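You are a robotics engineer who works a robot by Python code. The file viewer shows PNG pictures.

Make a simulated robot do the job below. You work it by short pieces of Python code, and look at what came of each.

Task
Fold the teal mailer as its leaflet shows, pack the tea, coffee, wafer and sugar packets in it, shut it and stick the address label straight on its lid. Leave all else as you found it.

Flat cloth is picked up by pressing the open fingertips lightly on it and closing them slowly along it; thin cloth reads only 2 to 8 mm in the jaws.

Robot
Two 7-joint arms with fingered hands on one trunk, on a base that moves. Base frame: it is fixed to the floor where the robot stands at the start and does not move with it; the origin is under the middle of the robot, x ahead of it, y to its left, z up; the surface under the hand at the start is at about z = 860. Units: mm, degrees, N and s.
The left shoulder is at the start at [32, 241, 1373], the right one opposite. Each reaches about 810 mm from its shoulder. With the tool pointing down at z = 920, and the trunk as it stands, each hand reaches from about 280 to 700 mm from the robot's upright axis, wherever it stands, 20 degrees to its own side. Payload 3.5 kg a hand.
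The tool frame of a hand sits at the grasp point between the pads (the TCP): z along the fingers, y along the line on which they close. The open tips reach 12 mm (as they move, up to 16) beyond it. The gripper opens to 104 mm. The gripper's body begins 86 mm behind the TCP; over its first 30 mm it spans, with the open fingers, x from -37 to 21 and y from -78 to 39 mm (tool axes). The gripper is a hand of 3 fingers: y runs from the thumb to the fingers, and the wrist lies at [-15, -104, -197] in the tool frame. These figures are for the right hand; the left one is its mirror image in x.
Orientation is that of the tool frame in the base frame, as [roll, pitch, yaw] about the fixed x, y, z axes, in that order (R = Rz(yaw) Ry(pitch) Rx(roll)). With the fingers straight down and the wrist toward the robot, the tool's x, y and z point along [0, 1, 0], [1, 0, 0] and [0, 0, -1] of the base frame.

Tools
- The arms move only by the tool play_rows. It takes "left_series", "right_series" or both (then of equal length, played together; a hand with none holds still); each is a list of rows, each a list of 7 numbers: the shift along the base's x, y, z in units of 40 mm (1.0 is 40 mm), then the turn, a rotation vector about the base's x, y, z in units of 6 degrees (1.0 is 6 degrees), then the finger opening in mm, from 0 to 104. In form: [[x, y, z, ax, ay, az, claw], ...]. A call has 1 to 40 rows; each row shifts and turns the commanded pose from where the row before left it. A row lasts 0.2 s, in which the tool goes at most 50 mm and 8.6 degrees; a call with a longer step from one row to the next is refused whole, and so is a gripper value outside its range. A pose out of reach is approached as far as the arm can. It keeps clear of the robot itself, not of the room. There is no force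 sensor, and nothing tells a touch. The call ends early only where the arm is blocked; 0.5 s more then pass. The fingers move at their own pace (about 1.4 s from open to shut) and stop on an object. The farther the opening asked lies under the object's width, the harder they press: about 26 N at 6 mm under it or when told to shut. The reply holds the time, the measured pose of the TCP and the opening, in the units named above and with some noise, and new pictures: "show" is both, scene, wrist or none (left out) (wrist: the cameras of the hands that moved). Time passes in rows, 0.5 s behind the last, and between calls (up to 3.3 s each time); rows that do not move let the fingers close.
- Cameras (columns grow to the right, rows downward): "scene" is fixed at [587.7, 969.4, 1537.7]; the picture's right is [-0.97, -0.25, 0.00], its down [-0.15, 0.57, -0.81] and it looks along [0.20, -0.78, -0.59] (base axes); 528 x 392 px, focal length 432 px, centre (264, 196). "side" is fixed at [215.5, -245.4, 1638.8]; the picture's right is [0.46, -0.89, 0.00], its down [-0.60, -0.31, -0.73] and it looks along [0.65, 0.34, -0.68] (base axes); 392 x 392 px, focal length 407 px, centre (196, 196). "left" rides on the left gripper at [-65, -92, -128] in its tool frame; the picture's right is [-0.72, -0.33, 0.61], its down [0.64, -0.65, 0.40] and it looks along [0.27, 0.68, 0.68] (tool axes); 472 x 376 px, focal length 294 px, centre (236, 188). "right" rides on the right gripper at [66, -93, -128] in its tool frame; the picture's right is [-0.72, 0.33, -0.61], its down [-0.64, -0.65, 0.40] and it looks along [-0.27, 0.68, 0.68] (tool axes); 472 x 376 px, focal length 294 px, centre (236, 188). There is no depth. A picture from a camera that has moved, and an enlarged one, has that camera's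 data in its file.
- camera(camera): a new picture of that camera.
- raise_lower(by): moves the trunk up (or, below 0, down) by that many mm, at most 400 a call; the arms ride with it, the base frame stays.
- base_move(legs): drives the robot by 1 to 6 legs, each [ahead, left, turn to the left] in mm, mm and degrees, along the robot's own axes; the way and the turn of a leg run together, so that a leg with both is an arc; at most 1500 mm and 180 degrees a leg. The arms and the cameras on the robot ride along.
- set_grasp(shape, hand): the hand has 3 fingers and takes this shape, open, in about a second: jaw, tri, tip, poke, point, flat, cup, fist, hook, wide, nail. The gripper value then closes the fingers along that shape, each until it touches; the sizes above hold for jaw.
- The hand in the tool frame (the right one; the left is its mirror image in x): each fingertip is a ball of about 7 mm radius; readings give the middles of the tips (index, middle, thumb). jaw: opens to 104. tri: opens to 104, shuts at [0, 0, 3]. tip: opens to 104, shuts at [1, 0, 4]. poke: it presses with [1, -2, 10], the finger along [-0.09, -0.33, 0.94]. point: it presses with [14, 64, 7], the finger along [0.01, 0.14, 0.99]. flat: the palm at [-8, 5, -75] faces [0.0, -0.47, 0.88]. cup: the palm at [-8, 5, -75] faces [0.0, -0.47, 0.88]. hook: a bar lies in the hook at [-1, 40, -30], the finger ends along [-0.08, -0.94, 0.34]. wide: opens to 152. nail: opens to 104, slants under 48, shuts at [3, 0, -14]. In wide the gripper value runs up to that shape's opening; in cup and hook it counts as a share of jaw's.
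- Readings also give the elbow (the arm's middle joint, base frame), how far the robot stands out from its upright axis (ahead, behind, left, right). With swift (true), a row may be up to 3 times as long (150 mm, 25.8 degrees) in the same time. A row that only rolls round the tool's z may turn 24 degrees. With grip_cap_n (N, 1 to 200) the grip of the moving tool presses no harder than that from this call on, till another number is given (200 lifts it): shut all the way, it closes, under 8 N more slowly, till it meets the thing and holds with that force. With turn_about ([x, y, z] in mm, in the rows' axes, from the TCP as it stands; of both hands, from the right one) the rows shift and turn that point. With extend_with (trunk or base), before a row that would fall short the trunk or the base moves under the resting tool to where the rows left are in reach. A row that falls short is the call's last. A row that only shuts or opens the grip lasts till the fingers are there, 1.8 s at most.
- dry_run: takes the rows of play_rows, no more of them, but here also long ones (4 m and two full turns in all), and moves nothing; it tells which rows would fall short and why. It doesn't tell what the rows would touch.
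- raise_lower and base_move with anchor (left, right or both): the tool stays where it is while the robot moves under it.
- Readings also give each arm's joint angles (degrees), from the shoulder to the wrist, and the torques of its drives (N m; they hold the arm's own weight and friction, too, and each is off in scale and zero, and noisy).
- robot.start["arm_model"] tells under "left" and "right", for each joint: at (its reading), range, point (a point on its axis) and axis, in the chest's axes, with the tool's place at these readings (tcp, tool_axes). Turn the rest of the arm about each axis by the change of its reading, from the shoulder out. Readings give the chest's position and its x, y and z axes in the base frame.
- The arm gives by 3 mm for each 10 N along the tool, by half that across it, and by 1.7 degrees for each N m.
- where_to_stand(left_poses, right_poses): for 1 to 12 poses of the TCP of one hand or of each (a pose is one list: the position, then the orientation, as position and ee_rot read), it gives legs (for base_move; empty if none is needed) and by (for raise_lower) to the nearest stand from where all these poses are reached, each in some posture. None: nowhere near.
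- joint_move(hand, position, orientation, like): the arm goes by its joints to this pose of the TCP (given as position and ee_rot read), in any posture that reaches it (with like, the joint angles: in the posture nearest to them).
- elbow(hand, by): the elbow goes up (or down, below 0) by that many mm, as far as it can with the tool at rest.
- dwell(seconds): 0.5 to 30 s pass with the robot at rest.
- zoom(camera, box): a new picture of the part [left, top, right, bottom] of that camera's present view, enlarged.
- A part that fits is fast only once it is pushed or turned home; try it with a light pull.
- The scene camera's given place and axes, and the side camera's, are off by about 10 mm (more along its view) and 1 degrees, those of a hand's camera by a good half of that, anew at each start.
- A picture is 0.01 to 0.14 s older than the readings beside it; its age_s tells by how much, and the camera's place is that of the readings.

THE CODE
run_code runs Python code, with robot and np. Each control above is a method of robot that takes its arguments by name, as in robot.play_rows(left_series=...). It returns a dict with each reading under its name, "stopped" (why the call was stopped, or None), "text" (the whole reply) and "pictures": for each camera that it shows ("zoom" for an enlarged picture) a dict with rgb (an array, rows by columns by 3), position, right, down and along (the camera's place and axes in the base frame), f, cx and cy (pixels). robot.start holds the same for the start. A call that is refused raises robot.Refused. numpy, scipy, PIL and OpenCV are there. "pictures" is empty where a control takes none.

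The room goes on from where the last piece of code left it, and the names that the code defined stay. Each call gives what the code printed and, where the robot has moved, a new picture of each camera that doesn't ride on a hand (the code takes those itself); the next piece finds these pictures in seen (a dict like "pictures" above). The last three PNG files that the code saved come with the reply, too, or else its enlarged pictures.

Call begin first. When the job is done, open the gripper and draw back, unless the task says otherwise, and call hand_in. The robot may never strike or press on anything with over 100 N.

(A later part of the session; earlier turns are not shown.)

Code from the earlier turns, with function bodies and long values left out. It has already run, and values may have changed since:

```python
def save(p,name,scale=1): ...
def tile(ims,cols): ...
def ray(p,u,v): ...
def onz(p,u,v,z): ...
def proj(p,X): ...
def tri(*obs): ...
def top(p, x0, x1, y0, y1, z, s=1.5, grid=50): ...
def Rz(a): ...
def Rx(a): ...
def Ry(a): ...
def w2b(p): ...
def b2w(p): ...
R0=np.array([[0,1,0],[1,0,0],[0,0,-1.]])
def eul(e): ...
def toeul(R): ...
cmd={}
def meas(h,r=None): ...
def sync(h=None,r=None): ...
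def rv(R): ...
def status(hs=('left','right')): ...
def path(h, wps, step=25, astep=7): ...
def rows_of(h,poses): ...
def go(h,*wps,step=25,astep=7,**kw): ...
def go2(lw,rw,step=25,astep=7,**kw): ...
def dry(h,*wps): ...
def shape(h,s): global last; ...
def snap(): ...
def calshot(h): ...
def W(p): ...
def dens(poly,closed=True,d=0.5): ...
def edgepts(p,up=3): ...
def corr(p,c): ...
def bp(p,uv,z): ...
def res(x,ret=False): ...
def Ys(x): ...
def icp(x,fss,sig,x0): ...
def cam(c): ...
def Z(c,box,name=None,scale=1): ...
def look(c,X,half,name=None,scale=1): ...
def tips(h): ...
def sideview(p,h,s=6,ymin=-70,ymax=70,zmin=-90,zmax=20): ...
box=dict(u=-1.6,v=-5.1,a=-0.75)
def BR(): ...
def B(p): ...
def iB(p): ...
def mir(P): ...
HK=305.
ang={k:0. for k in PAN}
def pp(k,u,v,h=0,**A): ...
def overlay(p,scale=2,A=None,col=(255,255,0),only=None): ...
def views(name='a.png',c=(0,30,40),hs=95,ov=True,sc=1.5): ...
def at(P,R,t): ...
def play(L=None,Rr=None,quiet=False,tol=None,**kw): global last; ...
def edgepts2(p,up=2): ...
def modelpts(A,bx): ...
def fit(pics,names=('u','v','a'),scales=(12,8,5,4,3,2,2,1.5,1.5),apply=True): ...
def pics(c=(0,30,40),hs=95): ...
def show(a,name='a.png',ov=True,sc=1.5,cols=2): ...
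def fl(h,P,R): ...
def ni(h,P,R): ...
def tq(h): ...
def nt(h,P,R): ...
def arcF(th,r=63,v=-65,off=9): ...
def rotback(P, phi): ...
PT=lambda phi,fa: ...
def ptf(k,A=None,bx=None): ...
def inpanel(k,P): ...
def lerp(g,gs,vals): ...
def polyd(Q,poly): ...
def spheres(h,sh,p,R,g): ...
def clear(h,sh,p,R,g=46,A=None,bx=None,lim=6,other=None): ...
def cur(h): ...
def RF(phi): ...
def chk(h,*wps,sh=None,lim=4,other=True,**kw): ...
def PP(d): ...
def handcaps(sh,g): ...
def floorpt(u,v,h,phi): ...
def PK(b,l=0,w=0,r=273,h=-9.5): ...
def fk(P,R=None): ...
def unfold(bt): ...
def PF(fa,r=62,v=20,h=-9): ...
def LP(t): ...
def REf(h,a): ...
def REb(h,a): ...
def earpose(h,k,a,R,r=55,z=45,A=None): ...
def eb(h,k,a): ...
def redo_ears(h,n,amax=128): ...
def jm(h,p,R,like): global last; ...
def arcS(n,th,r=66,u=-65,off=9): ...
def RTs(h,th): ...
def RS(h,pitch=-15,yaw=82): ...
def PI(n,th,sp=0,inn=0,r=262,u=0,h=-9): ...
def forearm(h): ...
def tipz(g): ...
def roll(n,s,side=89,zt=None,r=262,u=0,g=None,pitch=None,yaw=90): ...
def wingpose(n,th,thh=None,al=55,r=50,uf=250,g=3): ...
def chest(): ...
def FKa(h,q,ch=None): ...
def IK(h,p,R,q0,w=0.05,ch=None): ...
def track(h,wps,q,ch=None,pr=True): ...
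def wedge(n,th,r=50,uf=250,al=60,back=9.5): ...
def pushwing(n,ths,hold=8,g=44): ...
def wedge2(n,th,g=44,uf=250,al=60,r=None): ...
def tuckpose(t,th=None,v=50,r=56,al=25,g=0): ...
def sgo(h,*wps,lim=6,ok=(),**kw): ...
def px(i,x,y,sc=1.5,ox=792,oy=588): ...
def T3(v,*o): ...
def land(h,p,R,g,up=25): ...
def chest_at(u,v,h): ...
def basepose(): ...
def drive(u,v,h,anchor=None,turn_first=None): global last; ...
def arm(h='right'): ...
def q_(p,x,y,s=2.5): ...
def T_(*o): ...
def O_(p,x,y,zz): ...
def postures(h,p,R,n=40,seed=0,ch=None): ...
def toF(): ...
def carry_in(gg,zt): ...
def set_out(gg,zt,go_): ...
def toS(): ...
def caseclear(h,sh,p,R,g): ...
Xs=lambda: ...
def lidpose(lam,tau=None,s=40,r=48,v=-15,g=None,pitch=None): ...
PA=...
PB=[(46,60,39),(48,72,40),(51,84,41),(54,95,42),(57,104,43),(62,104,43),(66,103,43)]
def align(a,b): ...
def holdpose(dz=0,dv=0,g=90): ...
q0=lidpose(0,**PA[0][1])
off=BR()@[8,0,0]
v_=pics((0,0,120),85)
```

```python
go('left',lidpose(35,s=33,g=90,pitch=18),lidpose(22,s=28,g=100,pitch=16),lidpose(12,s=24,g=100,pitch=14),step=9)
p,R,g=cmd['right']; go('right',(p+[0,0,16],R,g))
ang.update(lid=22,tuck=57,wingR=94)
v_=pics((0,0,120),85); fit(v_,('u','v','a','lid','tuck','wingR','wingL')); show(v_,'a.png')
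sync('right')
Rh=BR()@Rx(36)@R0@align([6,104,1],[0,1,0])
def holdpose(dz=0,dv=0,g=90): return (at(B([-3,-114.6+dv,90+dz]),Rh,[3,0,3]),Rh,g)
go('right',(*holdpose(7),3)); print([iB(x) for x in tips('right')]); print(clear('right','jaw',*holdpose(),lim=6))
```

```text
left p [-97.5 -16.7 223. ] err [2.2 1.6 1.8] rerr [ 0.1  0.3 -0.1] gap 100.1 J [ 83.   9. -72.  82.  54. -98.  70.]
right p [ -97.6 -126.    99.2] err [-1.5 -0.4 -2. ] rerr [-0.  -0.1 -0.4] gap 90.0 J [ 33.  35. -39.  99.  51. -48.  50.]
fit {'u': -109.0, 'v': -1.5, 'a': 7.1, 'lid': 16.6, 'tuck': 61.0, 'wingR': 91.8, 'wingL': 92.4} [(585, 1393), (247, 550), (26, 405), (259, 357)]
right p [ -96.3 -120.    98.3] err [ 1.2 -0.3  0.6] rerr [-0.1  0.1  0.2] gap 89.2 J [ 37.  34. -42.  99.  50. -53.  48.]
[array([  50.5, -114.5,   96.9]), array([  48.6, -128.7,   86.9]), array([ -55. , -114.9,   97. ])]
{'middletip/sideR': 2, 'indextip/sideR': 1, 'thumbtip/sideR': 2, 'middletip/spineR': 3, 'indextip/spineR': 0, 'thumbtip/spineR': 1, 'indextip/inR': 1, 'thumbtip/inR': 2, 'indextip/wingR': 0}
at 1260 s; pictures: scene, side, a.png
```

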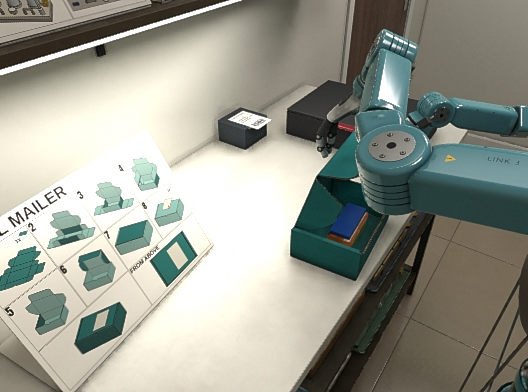

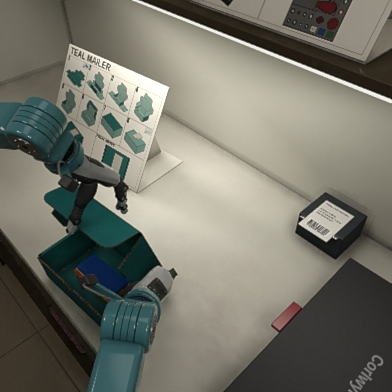

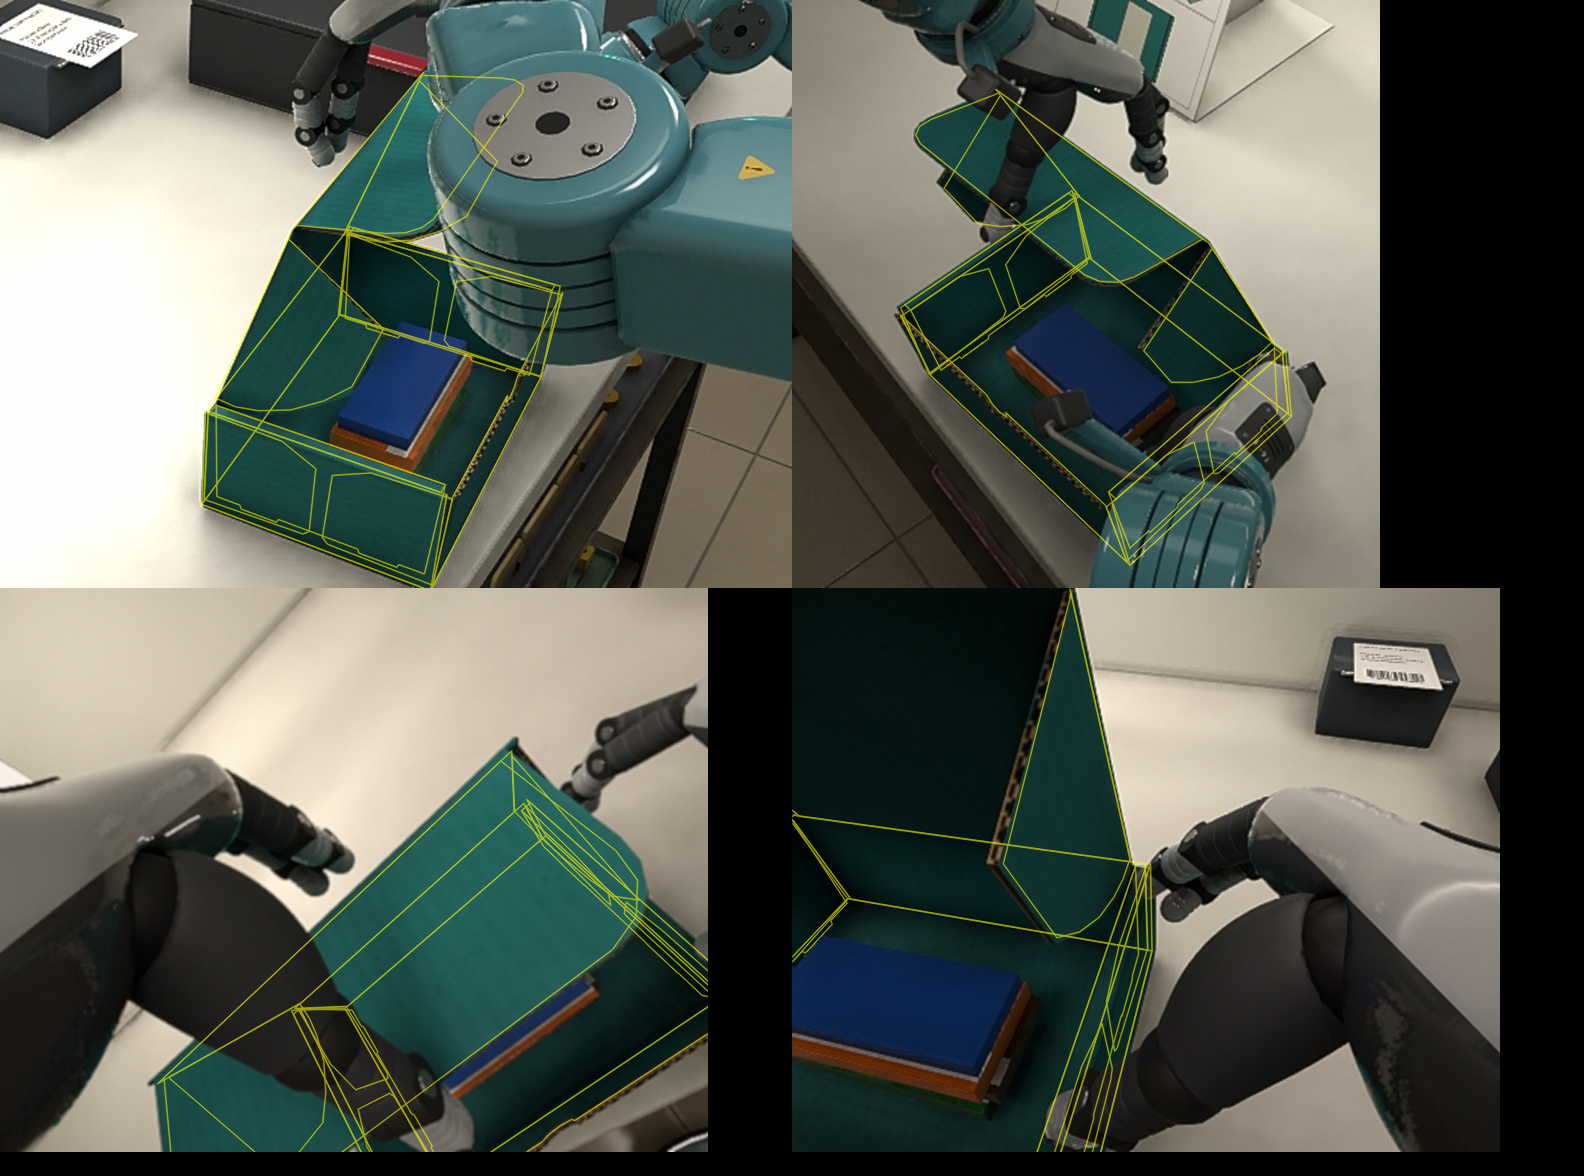

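```python
go('right',(*holdpose(-6),5)); print([iB(x) for x in tips('right')])
va=pics((0,0,120),85); fit(va,('u','v','a','lid'))
ang['tuck']=57
sync('left')
go('left',lidpose(14,s=24,g=100,pitch=14,v=-25),lidpose(26,s=28,g=96,pitch=16,v=-25),lidpose(35,s=33,g=86,pitch=18,v=-25),lidpose(45,s=38,g=76,pitch=20,v=-25),(*lidpose(45,s=38,g=76,pitch=20,v=-25),2),step=9)
ang['lid']=44
v_=pics((0,0,120),85); fit(v_,('u','v','a','lid')); show(v_,'a.png'); print([iB(x) for x in tips('left')],[iB(x) for x in tips('right')])
```

```text
right p [ -94.8 -121.7   89.1] err [ 2.7 -1.9  4.4] rerr [0.2 0.1 0.2] gap 92.4 J [ 37.  34. -42.  97.  50. -51.  47.]
[array([  50.8, -116.2,   88.1]), array([  50. , -130.4,   77.7]), array([ -54.7, -114.9,   89. ])]
fit {'u': -109.0, 'v': -1.8, 'a': 7.1, 'lid': 16.8} [(581, 1326), (208, 563), (37, 392), (185, 242)]
left p [-141.4  -31.7  183.4] err [ 0.1 -0.7 -0.1] rerr [-0.  -0.5  0.1] gap 85.9 J [ 78.   9. -74.  87.  56. -99.  78.]
fit {'u': -110.2, 'v': -1.8, 'a': 6.6, 'lid': 44.2} [(457, 1282), (130, 592), (142, 380), (206, 206)]
[array([  8.1, -31.8, 162.4]), array([ 11.5, -15.5, 163.3]), array([-73.5, -26.8, 192.3])] [array([  54.3, -113.3,   89.3]), array([  52.6, -127.4,   79.2]), array([ -52.1, -114. ,   90.5])]
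at 1265 s; pictures: scene, side, a.png
```

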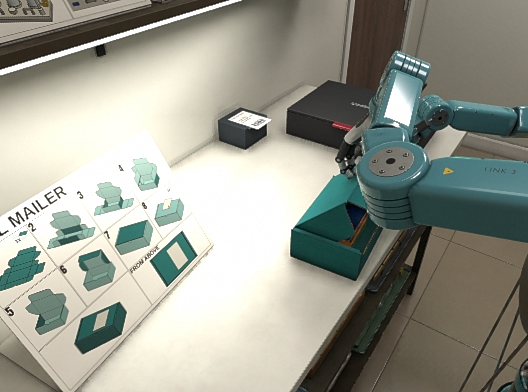

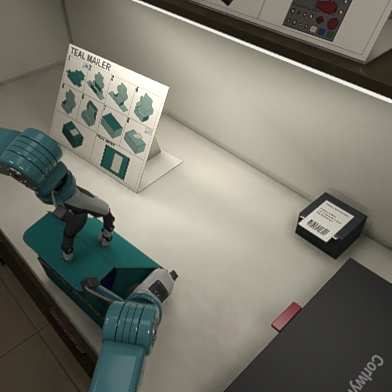

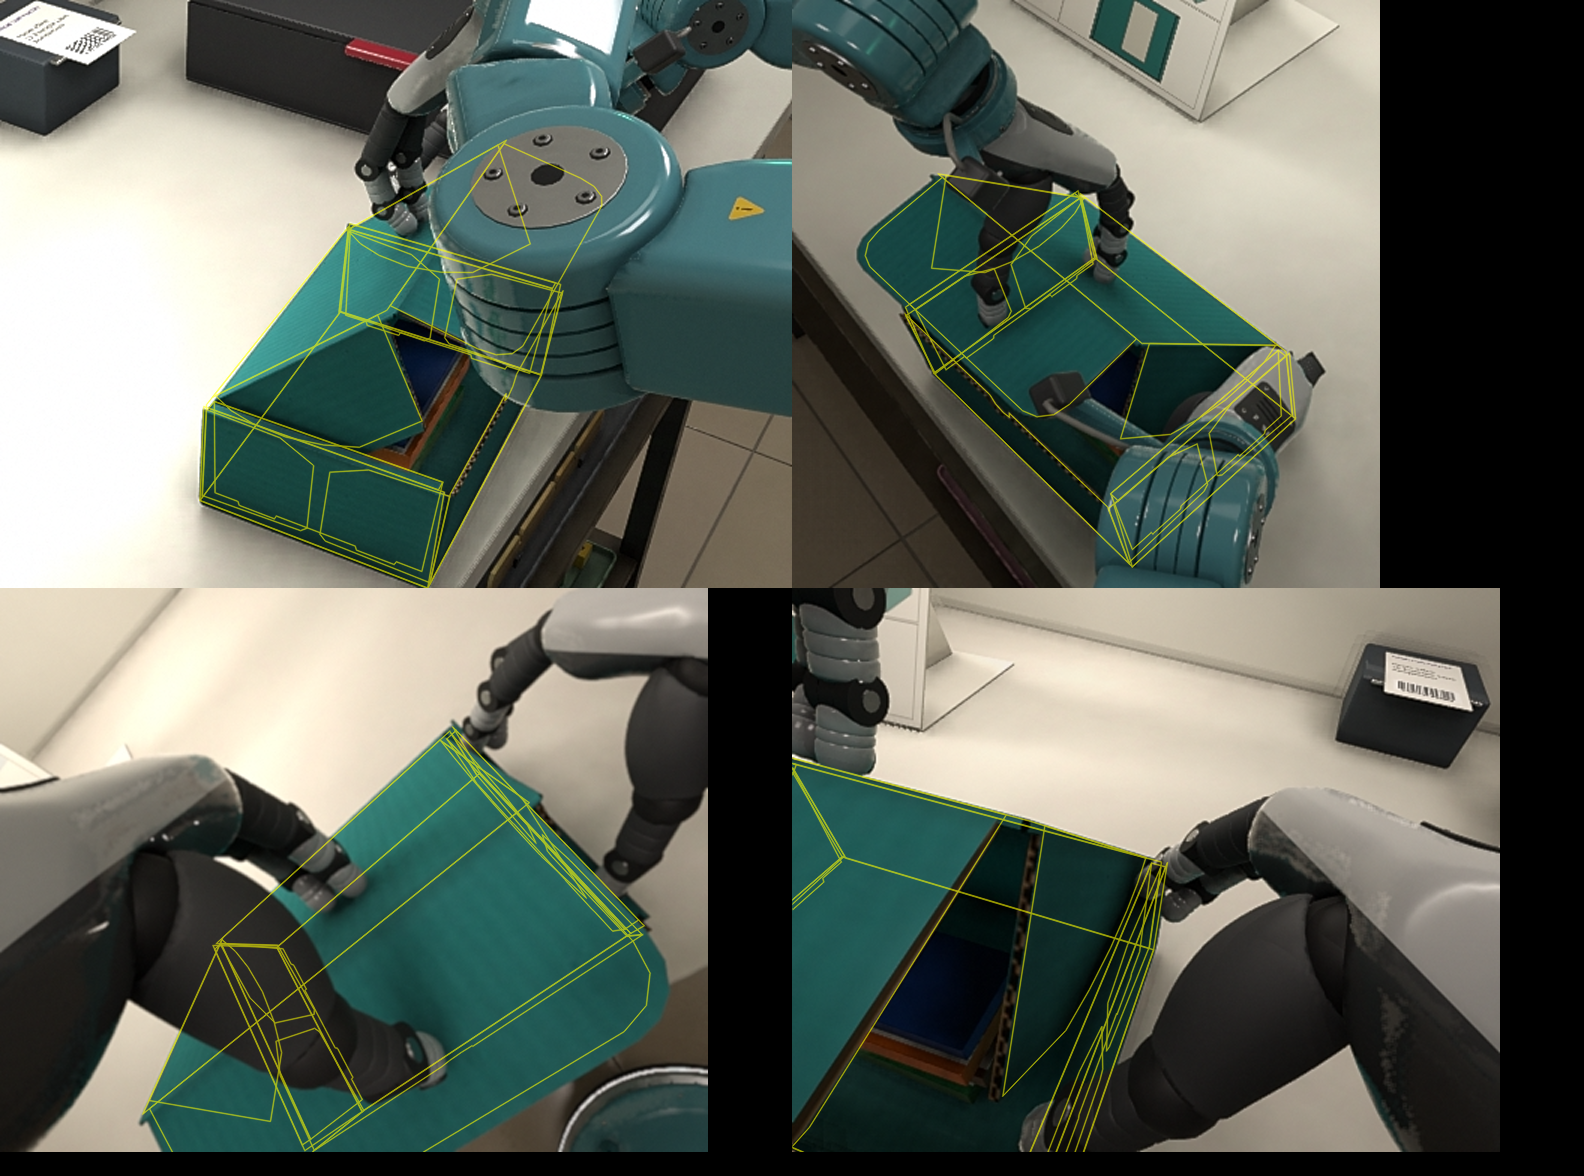

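```python
box.update(u=-110.0,v=-1.8,a=6.9)
wb=[lidpose(*x,v=-25) for x in PB]
print(dry('left',*wb),chk('left',wb[4],lim=15))
go('left',*wb[:5],step=6,astep=4)
ang.update(lid=56,tuck=102)
v_=pics((-40,0,100),65); fit(v_,('u','v','a','lid','tuck')); show(v_,'a.png'); show(v_,'b.png',ov=False); print([iB(x) for x in tips('left')],'tip',iB(pp('tuck',378,0,0)))
```

```text
every row is in reach
left fingertips at the last pose, as now bent (base frame): [[582.0, 151.0, 995.0], [589.0, 167.0, 997.0], [520.0, 174.0, 956.0]] {'middletip/lid': (-8, 3), 'index/lid': (-7, 7), 'indextip/lid': (-8, 3), 'middle/lid': (-7, 7), 'thumbtip/tuck': (-9, 3), 'thumb/tuck': (-11, 6), 'index/tuck': (4, 7), 'middle/tuck': (5, 7)}
left p [-148.9  -33.3  136.9] err [-2.3 -1.9  1.5] rerr [-0.4 -0.2 -0.3] gap 57.1 J [  74.   10. -100.  109.   10. -103.  105.]
fit {'u': -111.3, 'v': -0.6, 'a': 6.9, 'lid': 57.5, 'tuck': 107.2} [(364, 818), (255, 495), (137, 207), (182, 378)]
[array([ -8.4, -34.5, 145.6]), array([ -6.8, -16.6, 145.5]), array([-74.9, -27.8, 119.4])] tip [-67.1  -0.   89.3]
at 1268 s; pictures: scene, side, a.png, b.png
```

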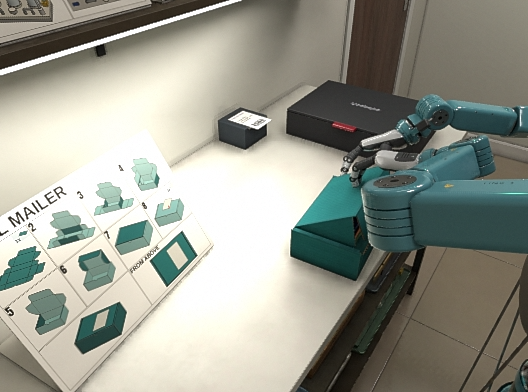

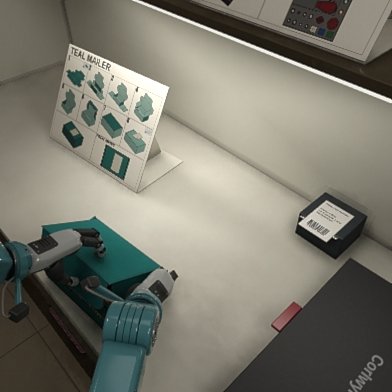

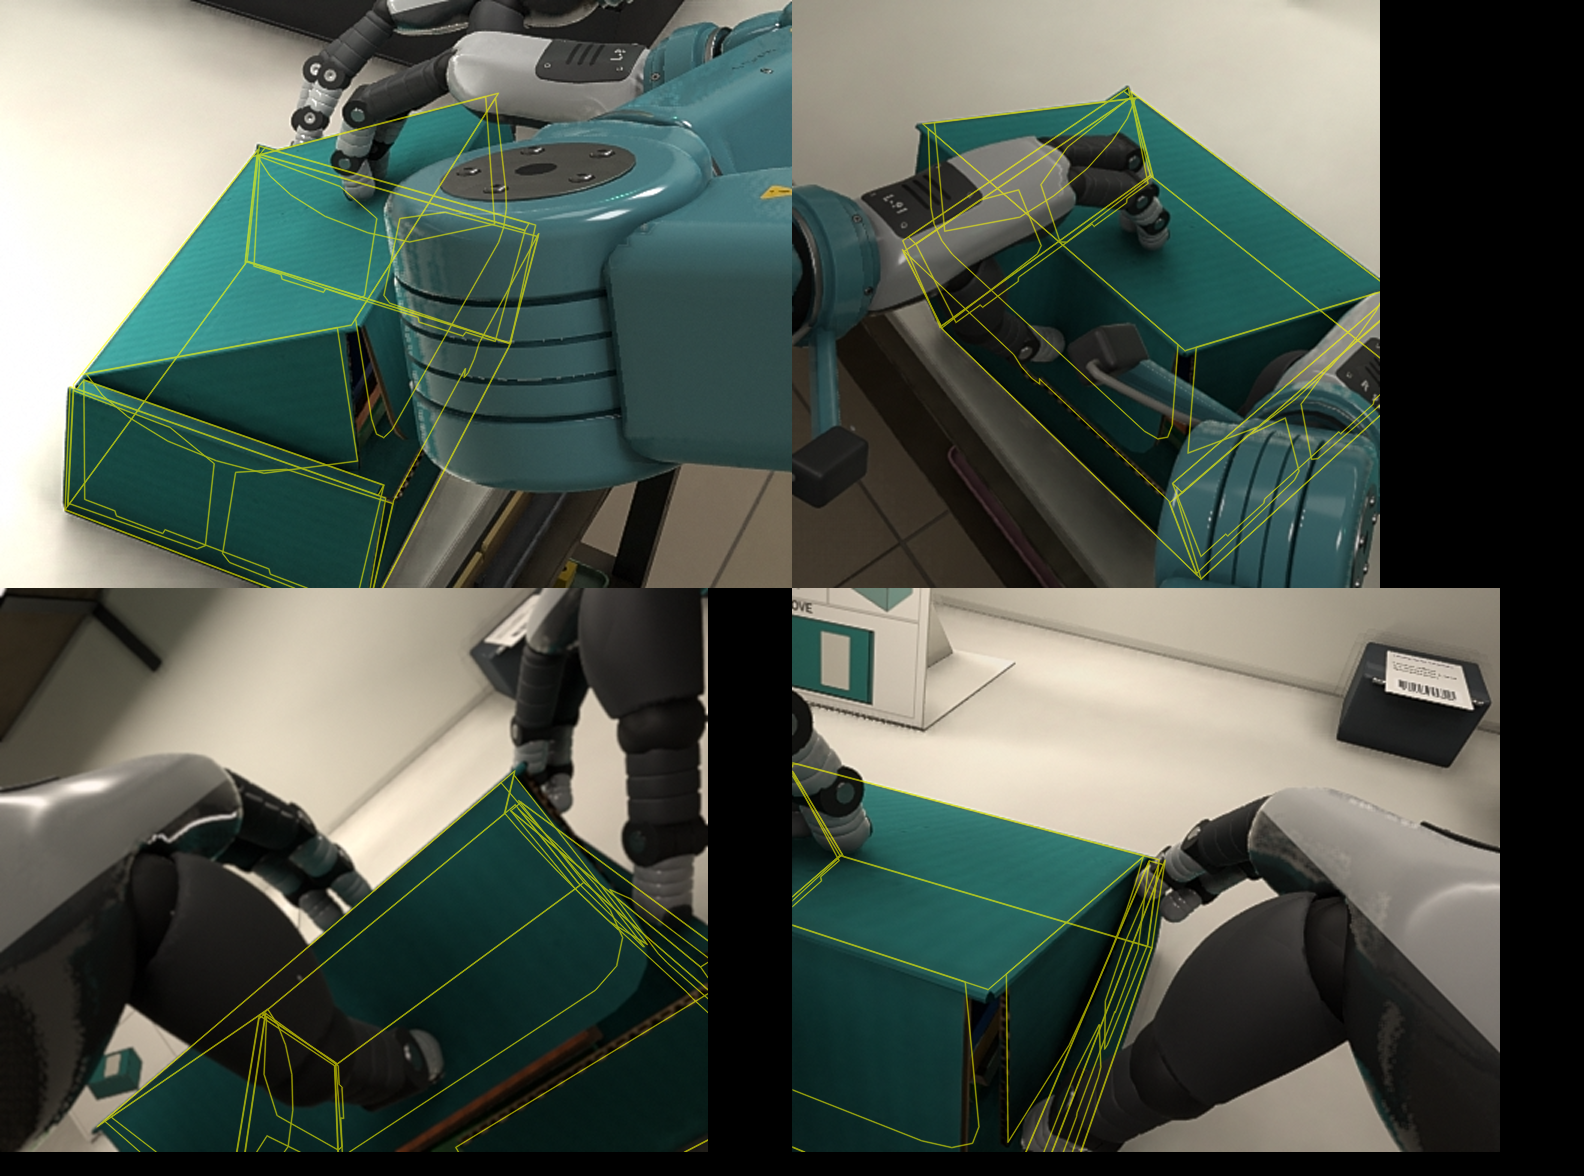

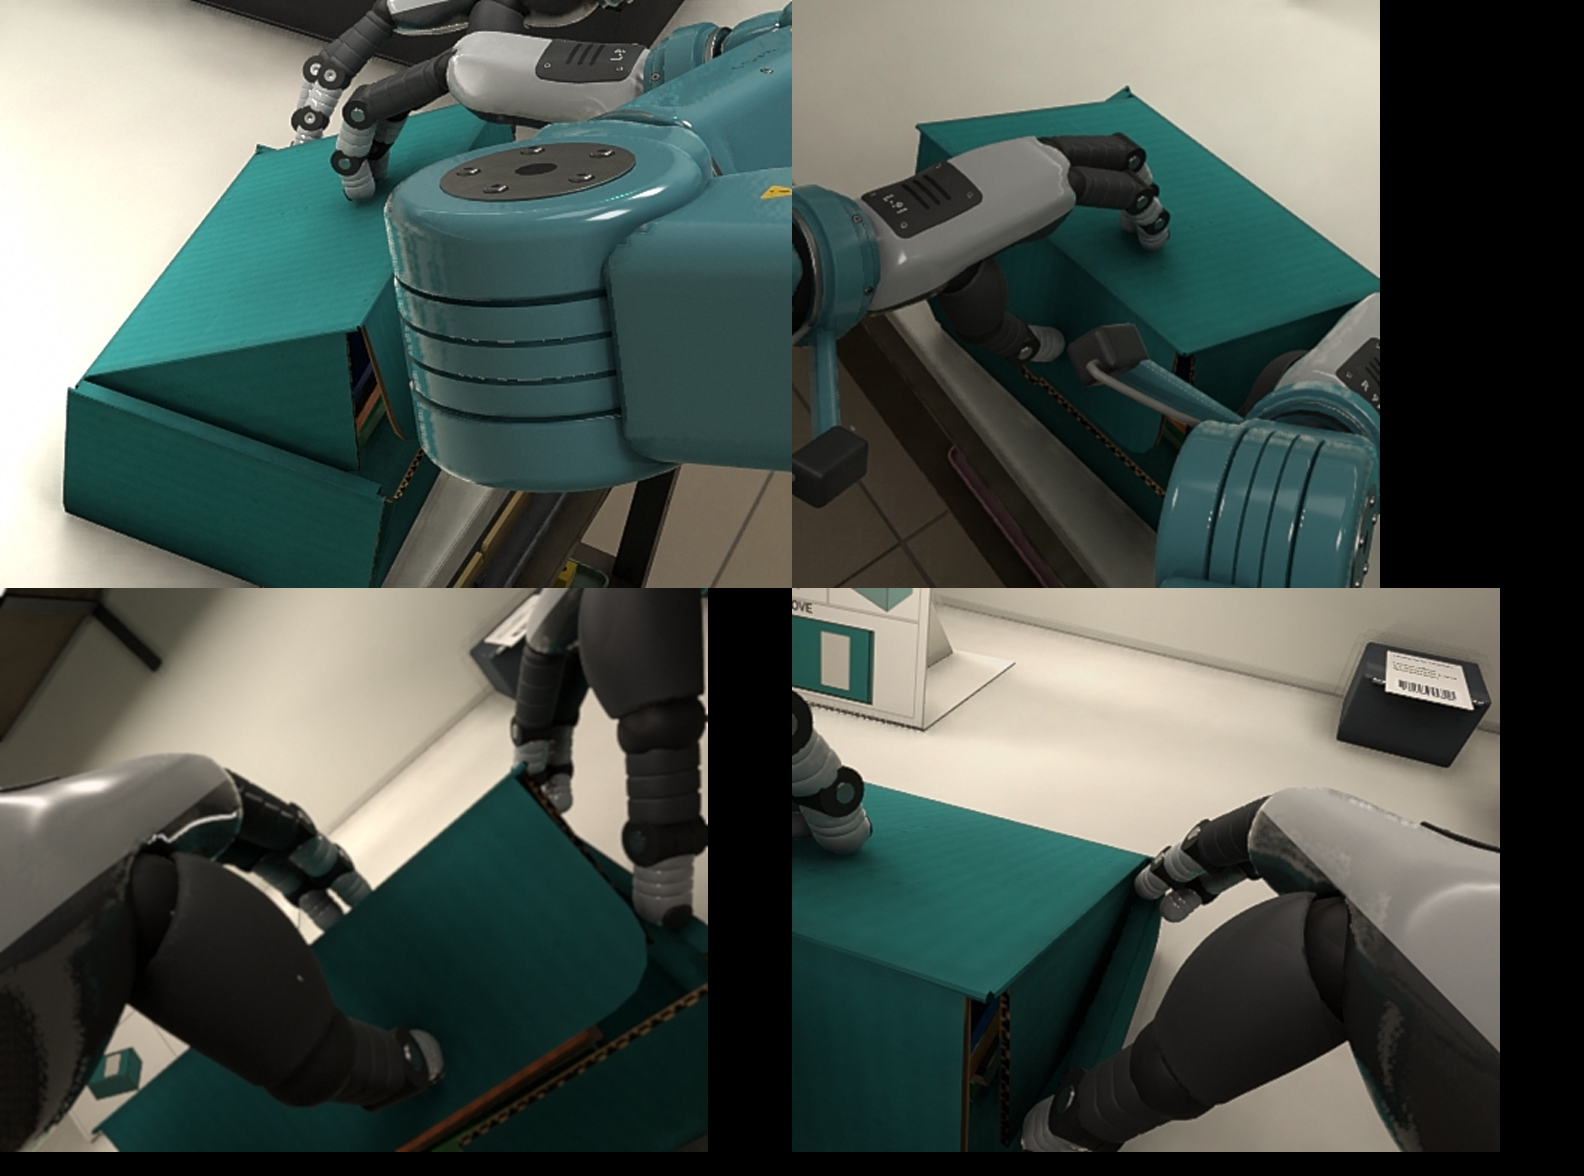

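```python
import inspect
print(box, ang)
for i,w in enumerate(wb): print(i, np.round(w[0],1), w[2:])
status()
```

```text
{'u': -111.27608088617177, 'v': -0.6200162636337581, 'a': 6.864238115330163, 'phi': 0} {'floor': 0.0, 'front': 87.83800614292527, 'back': 90.3, 'lid': 57.52174726762841, 'tuck': 107.1927072423185, 'feL': 88.99575508657428, 'beL': 92.00286047906044, 'sideL': 90, 'spineL': 90, 'inL': 90, 'wingL': 92.4129776322456, 'feR': 90.51657418283563, 'beR': 91.89617689108786, 'sideR': 90, 'spineR': 90, 'inR': 90, 'wingR': 91.82209872346569}
0 [-142.7  -30.9  174.2] (69.96488297018692,)
1 [-144.7  -31.2  165. ] (67.32190880131976,)
2 [-146.4  -31.4  154.1] (63.65649551822118,)
3 [-146.8  -31.4  144.1] (59.470129563985694,)
4 [-146.6  -31.4  135.4] (55.53309728055912,)
5 [-150.8  -31.9  125. ] (55.53309728055909,)
6 [-153.9  -32.3  116.6] (56.062528966944754,)
left p [-148.9  -33.3  136.9] err [-2.3 -1.9  1.5] rerr [-0.4 -0.2 -0.3] gap 57.1 J [  74.   10. -100.  109.   10. -103.  105.]
right p [ -95.  -120.7   92. ] err [ 2.5 -0.9  7.3] rerr [ 0.3  0.5 -0. ] gap 91.7 J [ 37.  34. -43.  97.  50. -51.  48.]
at 1268 s; pictures: none, as the robot has not moved
```

```python
v_=pics(); fit(v_,('u','v','a','lid','tuck','front'),apply=False); show(v_,'a.png',ov=False); show(v_,'b.png',ov=True)
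```

```text
fit {'u': -111.4, 'v': -1.4, 'a': 6.9, 'lid': 57.5, 'tuck': 109.9, 'front': 89.1} [(322, 728), (199, 568), (153, 224), (192, 373)]
at 1268 s; pictures: a.png, b.png
```

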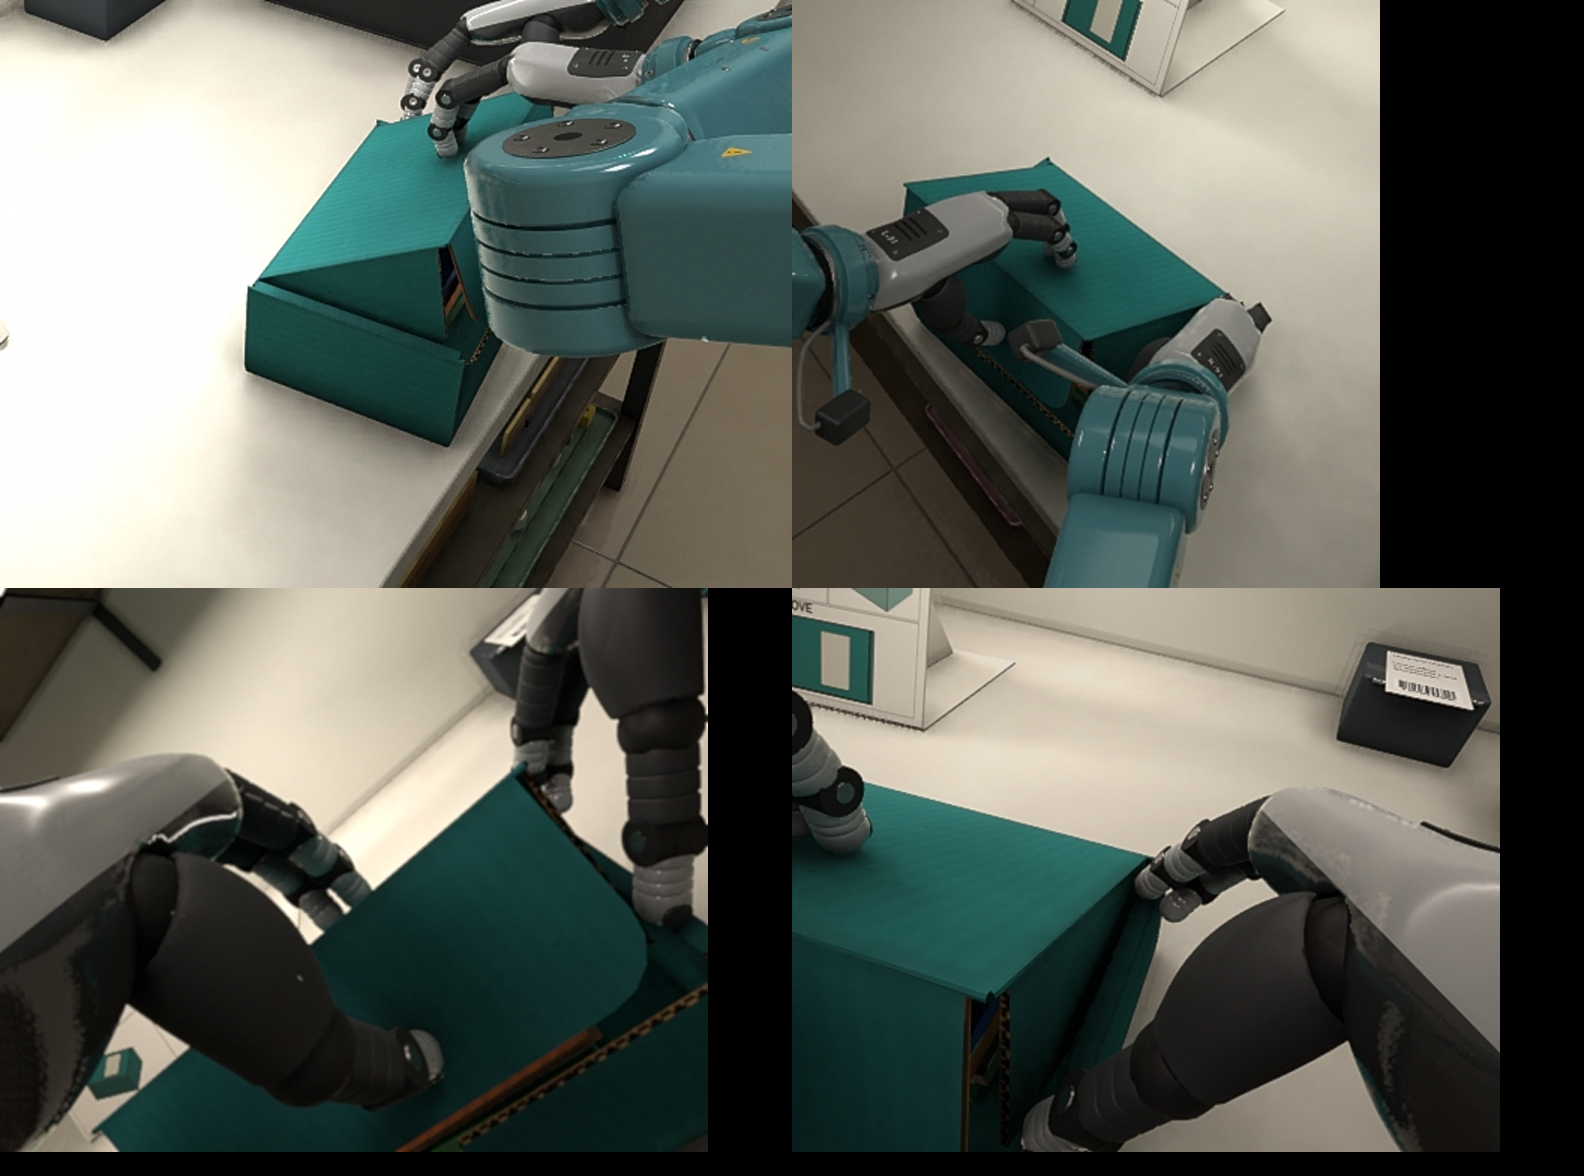

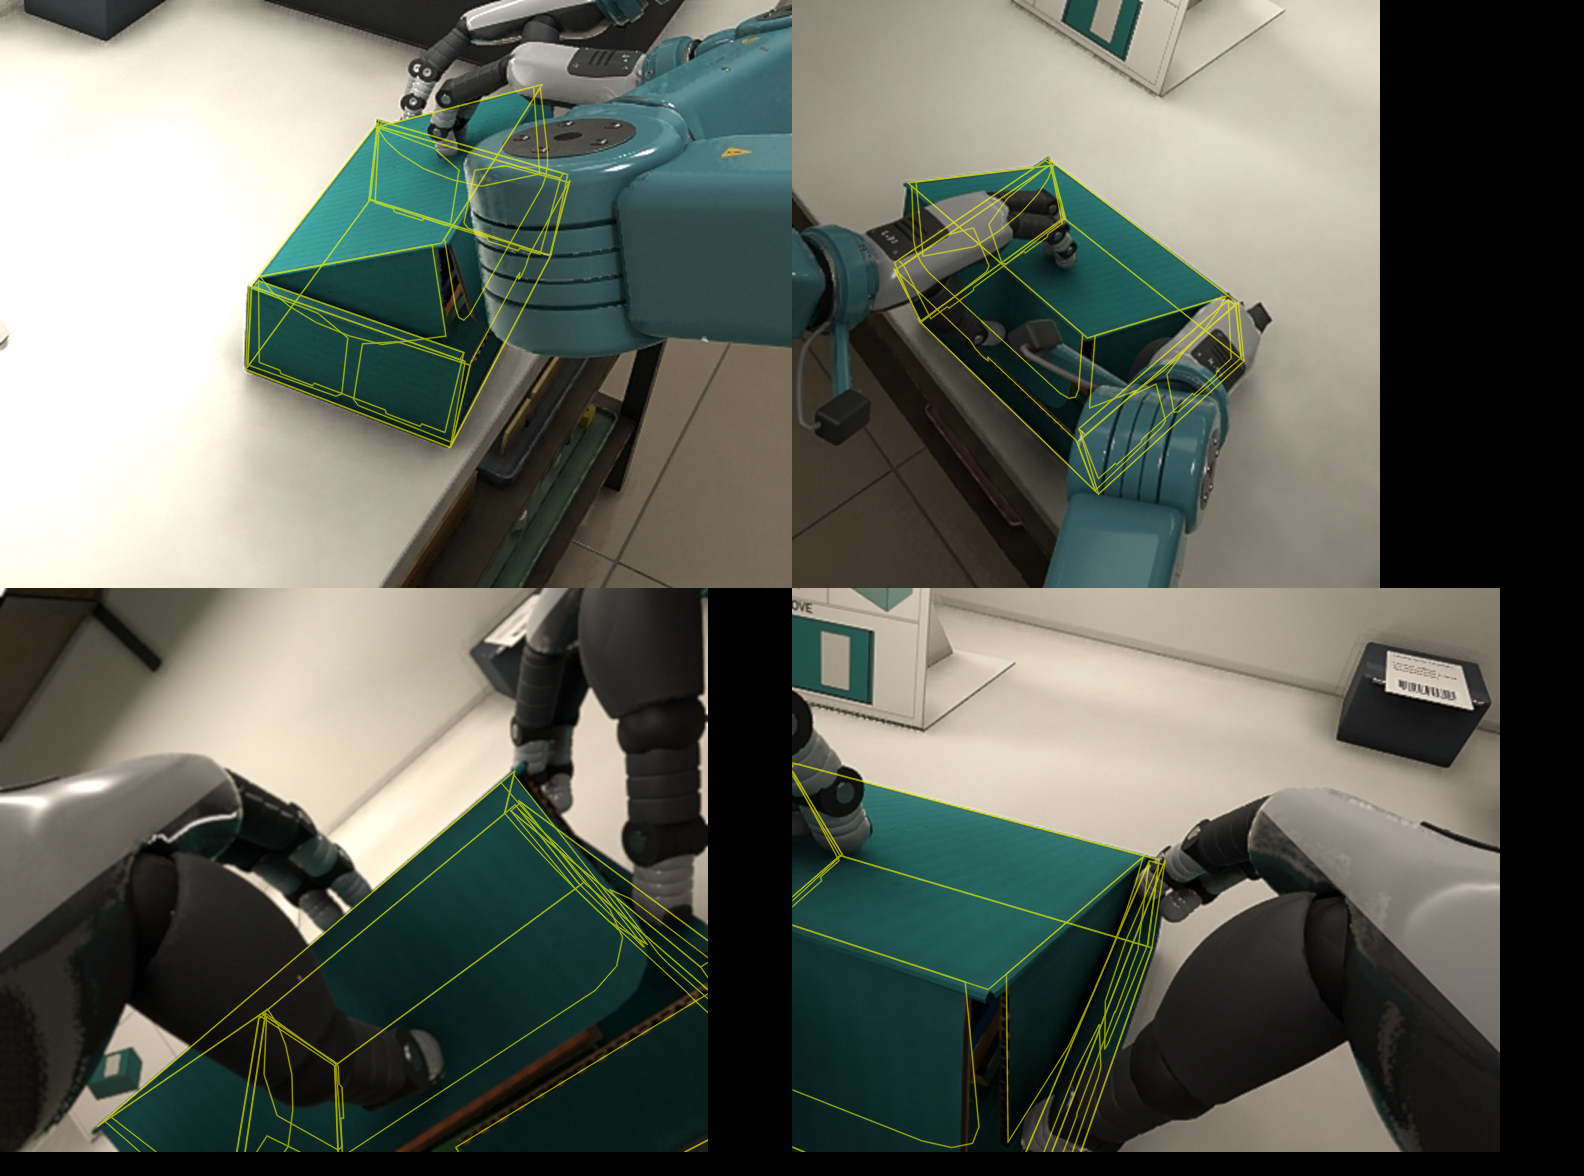

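```python
w5=lidpose(62,105,43,v=-25); print(np.round(w5[0],1),w5[2])
for lam in (57.5,62,66,70):
    print(lam, [np.round(iB(pp('tuck',378,0,0,lid=lam,tuck=t)),1) for t in (100,105)])
sgo('left',w5,step=6,astep=3,ok=('table',)); status()
v_=pics(); show(v_,'a.png',ov=False)
```

```text
[-151.8  -30.7  124.8] 54.99841727969775
57.5 [array([-75.7,   0. ,  92.3]), array([-69.7,   0. ,  90.1])]
62 [array([-76.1,   0. ,  80.3]), array([-70. ,   0. ,  78.6])]
66 [array([-75.7,   0. ,  69.6]), array([-69.5,   0. ,  68.3])]
70 [array([-74.6,  -0. ,  58.9]), array([-68.2,   0. ,  58.1])]
near {'middletip/lid': (-8, 0), 'indextip/lid': (-8, 0), 'thumbtip/tuck': (2, 0)}
Traceback (most recent call last):
  File "code181", line 4, in <module>
    sgo('left',w5,step=6,astep=3,ok=('table',)); status()
    ~~~^^^^^^^^^^^^^^^^^^^^^^^^^^^^^^^^^^^^^^^^
  File "code131", line 6, in sgo
    if any(v[0]<0 for v in c.values()): raise RuntimeError('collision '+str(c))
                                        ^^^^^^^^^^^^^^^^^^^^^^^^^^^^^^^^^^^^^^^
RuntimeError: collision {'middletip/lid': (-8, 0), 'indextip/lid': (-8, 0), 'thumbtip/tuck': (2, 0)}
at 1268 s; pictures: scene, side
```

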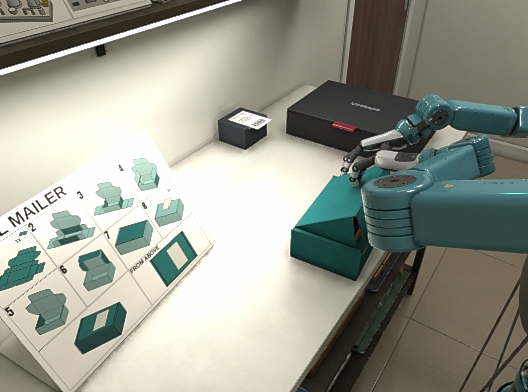

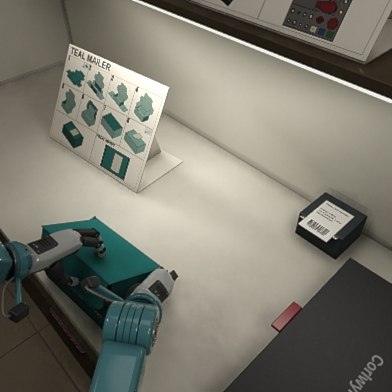

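```python
sgo('left',w5,step=6,astep=3,ok=('table','tip/lid','tip/tuck')); status()
v_=pics(); show(v_,'a.png',ov=False)
```

```text
left p [-154.7  -33.2  124.2] err [-3.  -2.6 -0.6] rerr [-0.4 -0.3 -0.1] gap 54.3 J [  72.    8. -104.  109.    2. -106.  108.]
left p [-154.7  -33.2  124.2] err [-3.  -2.6 -0.6] rerr [-0.4 -0.3 -0.1] gap 54.3 J [  72.    8. -104.  109.    2. -106.  108.]
right p [ -95.  -120.7   92. ] err [ 2.5 -0.9  7.3] rerr [ 0.3  0.4 -0.1] gap 89.2 J [ 37.  34. -43.  97.  50. -51.  48.]
at 1269 s; pictures: scene, side, a.png
```

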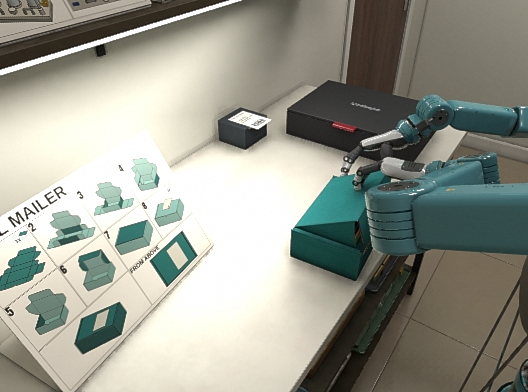

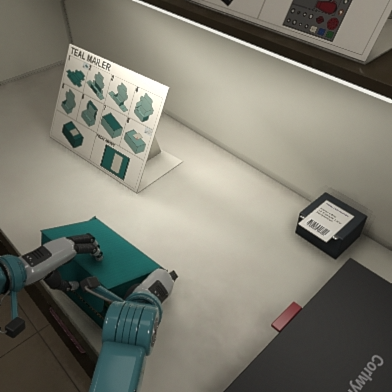

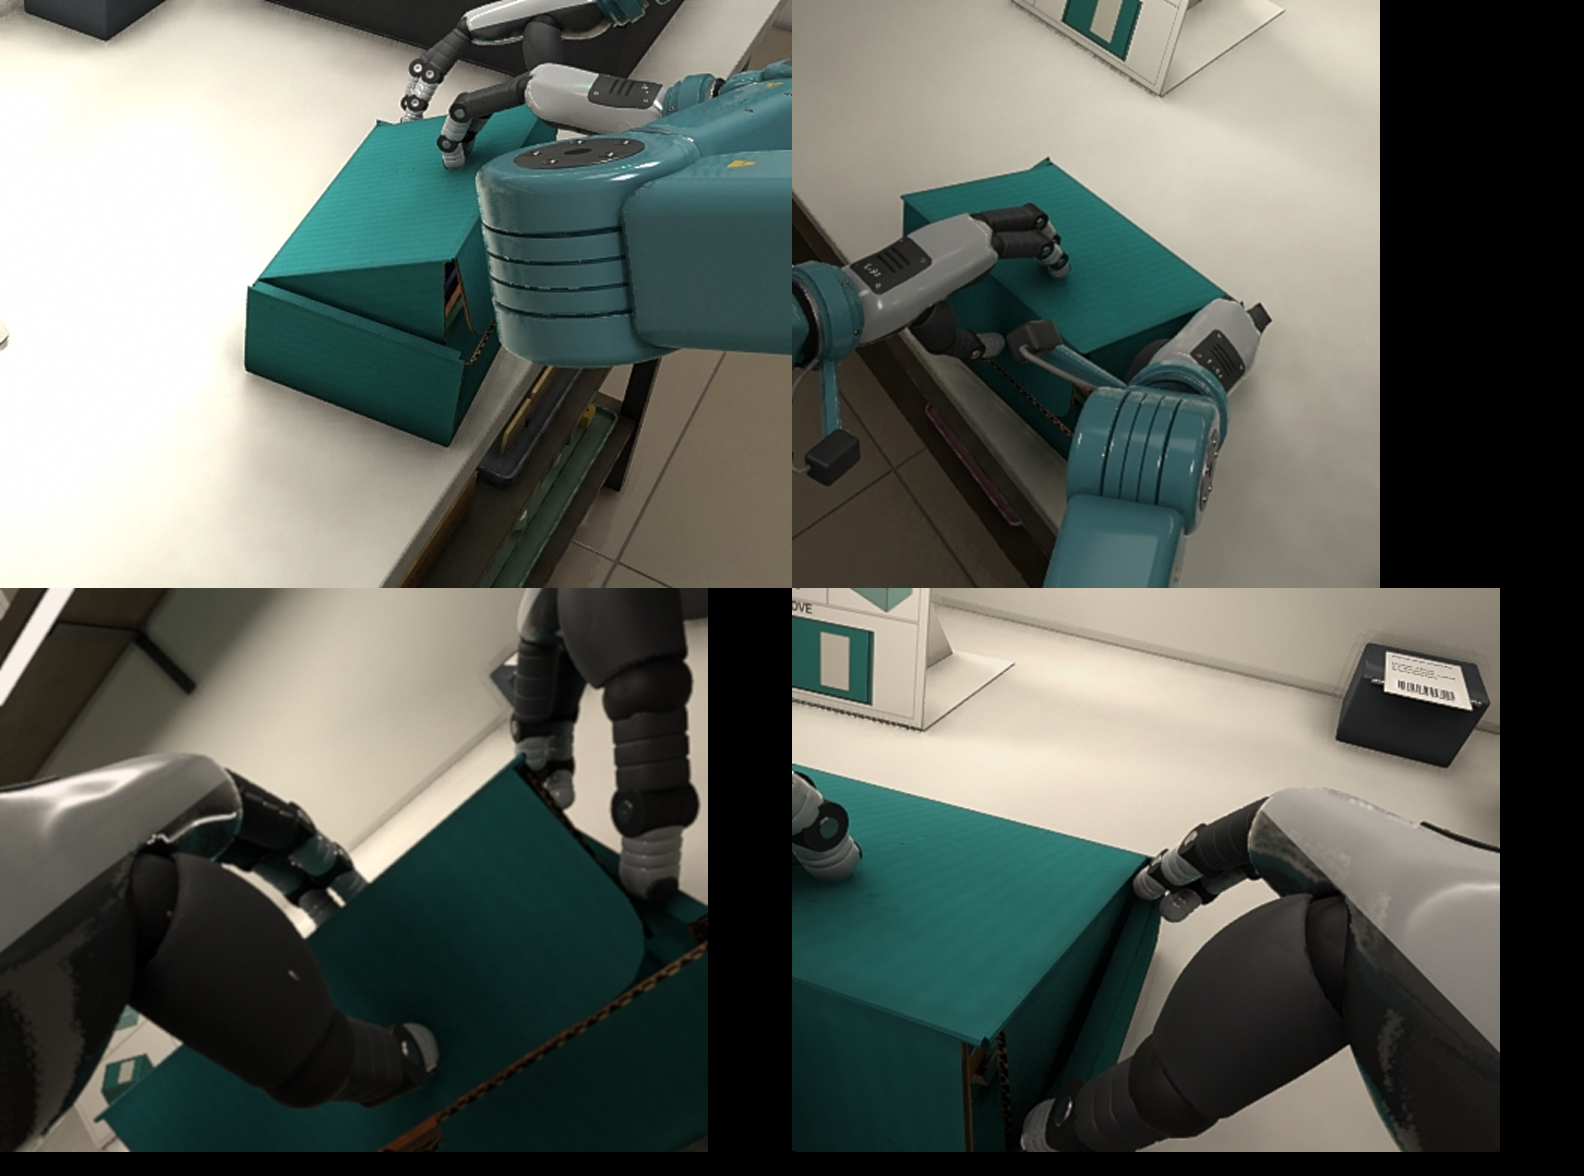

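```python
w6=lidpose(67,104,43,v=-25); print(np.round(w6[0],1),w6[2], np.round(iB(pp('tuck',HK+48,-25,-8.5,lid=67,tuck=104)),1))
sgo('left',w6,step=6,astep=3,ok=('table','tip/lid','tip/tuck')); status()
v_=pics(); show(v_,'a.png',ov=False)
print(np.round([iB(t) for t in tips('left')],1))
```

```text
[-155.5  -31.1  114.3] 55.53309728055906 [-75.1 -25.   92. ]
near {'index/lid': (-1, 0), 'middle/lid': (-1, 0)}
Traceback (most recent call last):
  File "code183", line 2, in <module>
    sgo('left',w6,step=6,astep=3,ok=('table','tip/lid','tip/tuck')); status()
    ~~~^^^^^^^^^^^^^^^^^^^^^^^^^^^^^^^^^^^^^^^^^^^^^^^^^^^^^^^^^^^^
  File "code131", line 6, in sgo
    if any(v[0]<0 for v in c.values()): raise RuntimeError('collision '+str(c))
                                        ^^^^^^^^^^^^^^^^^^^^^^^^^^^^^^^^^^^^^^^
RuntimeError: collision {'index/lid': (-1, 0), 'middle/lid': (-1, 0)}
at 1269 s; pictures: scene, side
```

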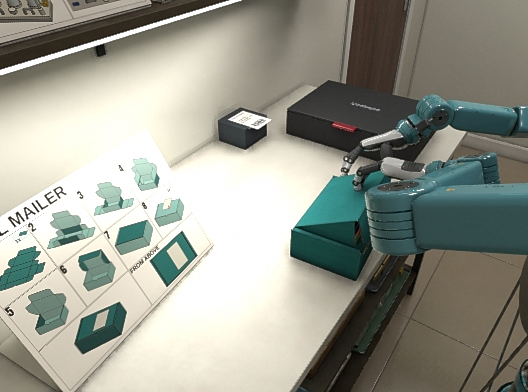

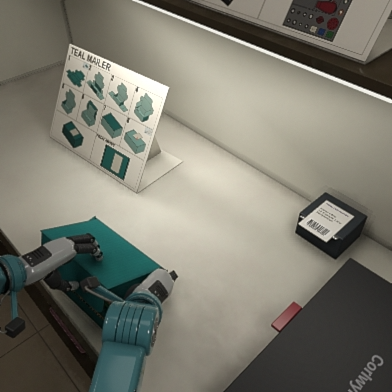

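```python
ang['lid']=62; ang['tuck']=104
w6=lidpose(66,104,43,v=-25)
sgo('left',w6,step=6,astep=3,ok=('table','/lid','/tuck')); status()
v_=pics(); show(v_,'a.png',ov=False)
print(np.round([iB(t) for t in tips('left')],1))
```

```text
left p [-157.   -32.7  121.6] err [-2.1 -1.7  5.2] rerr [-0.4 -0.7 -0.2] gap 59.1 J [  71.    8. -107.  108.   -2. -107.  110.]
left p [-157.   -32.7  121.6] err [-2.1 -1.7  5.2] rerr [-0.4 -0.7 -0.2] gap 59.1 J [  71.    8. -107.  108.   -2. -107.  110.]
right p [ -95.5 -120.6   92.1] err [ 2.  -0.8  7.4] rerr [0.3 0.5 0.1] gap 88.7 J [ 37.  34. -43.  97.  50. -51.  48.]
[[-15.1 -32.4 137.7]
 [-15.6 -15.5 138.4]
 [-76.8 -25.2 101.1]]
at 1270 s; pictures: scene, side, a.png
```

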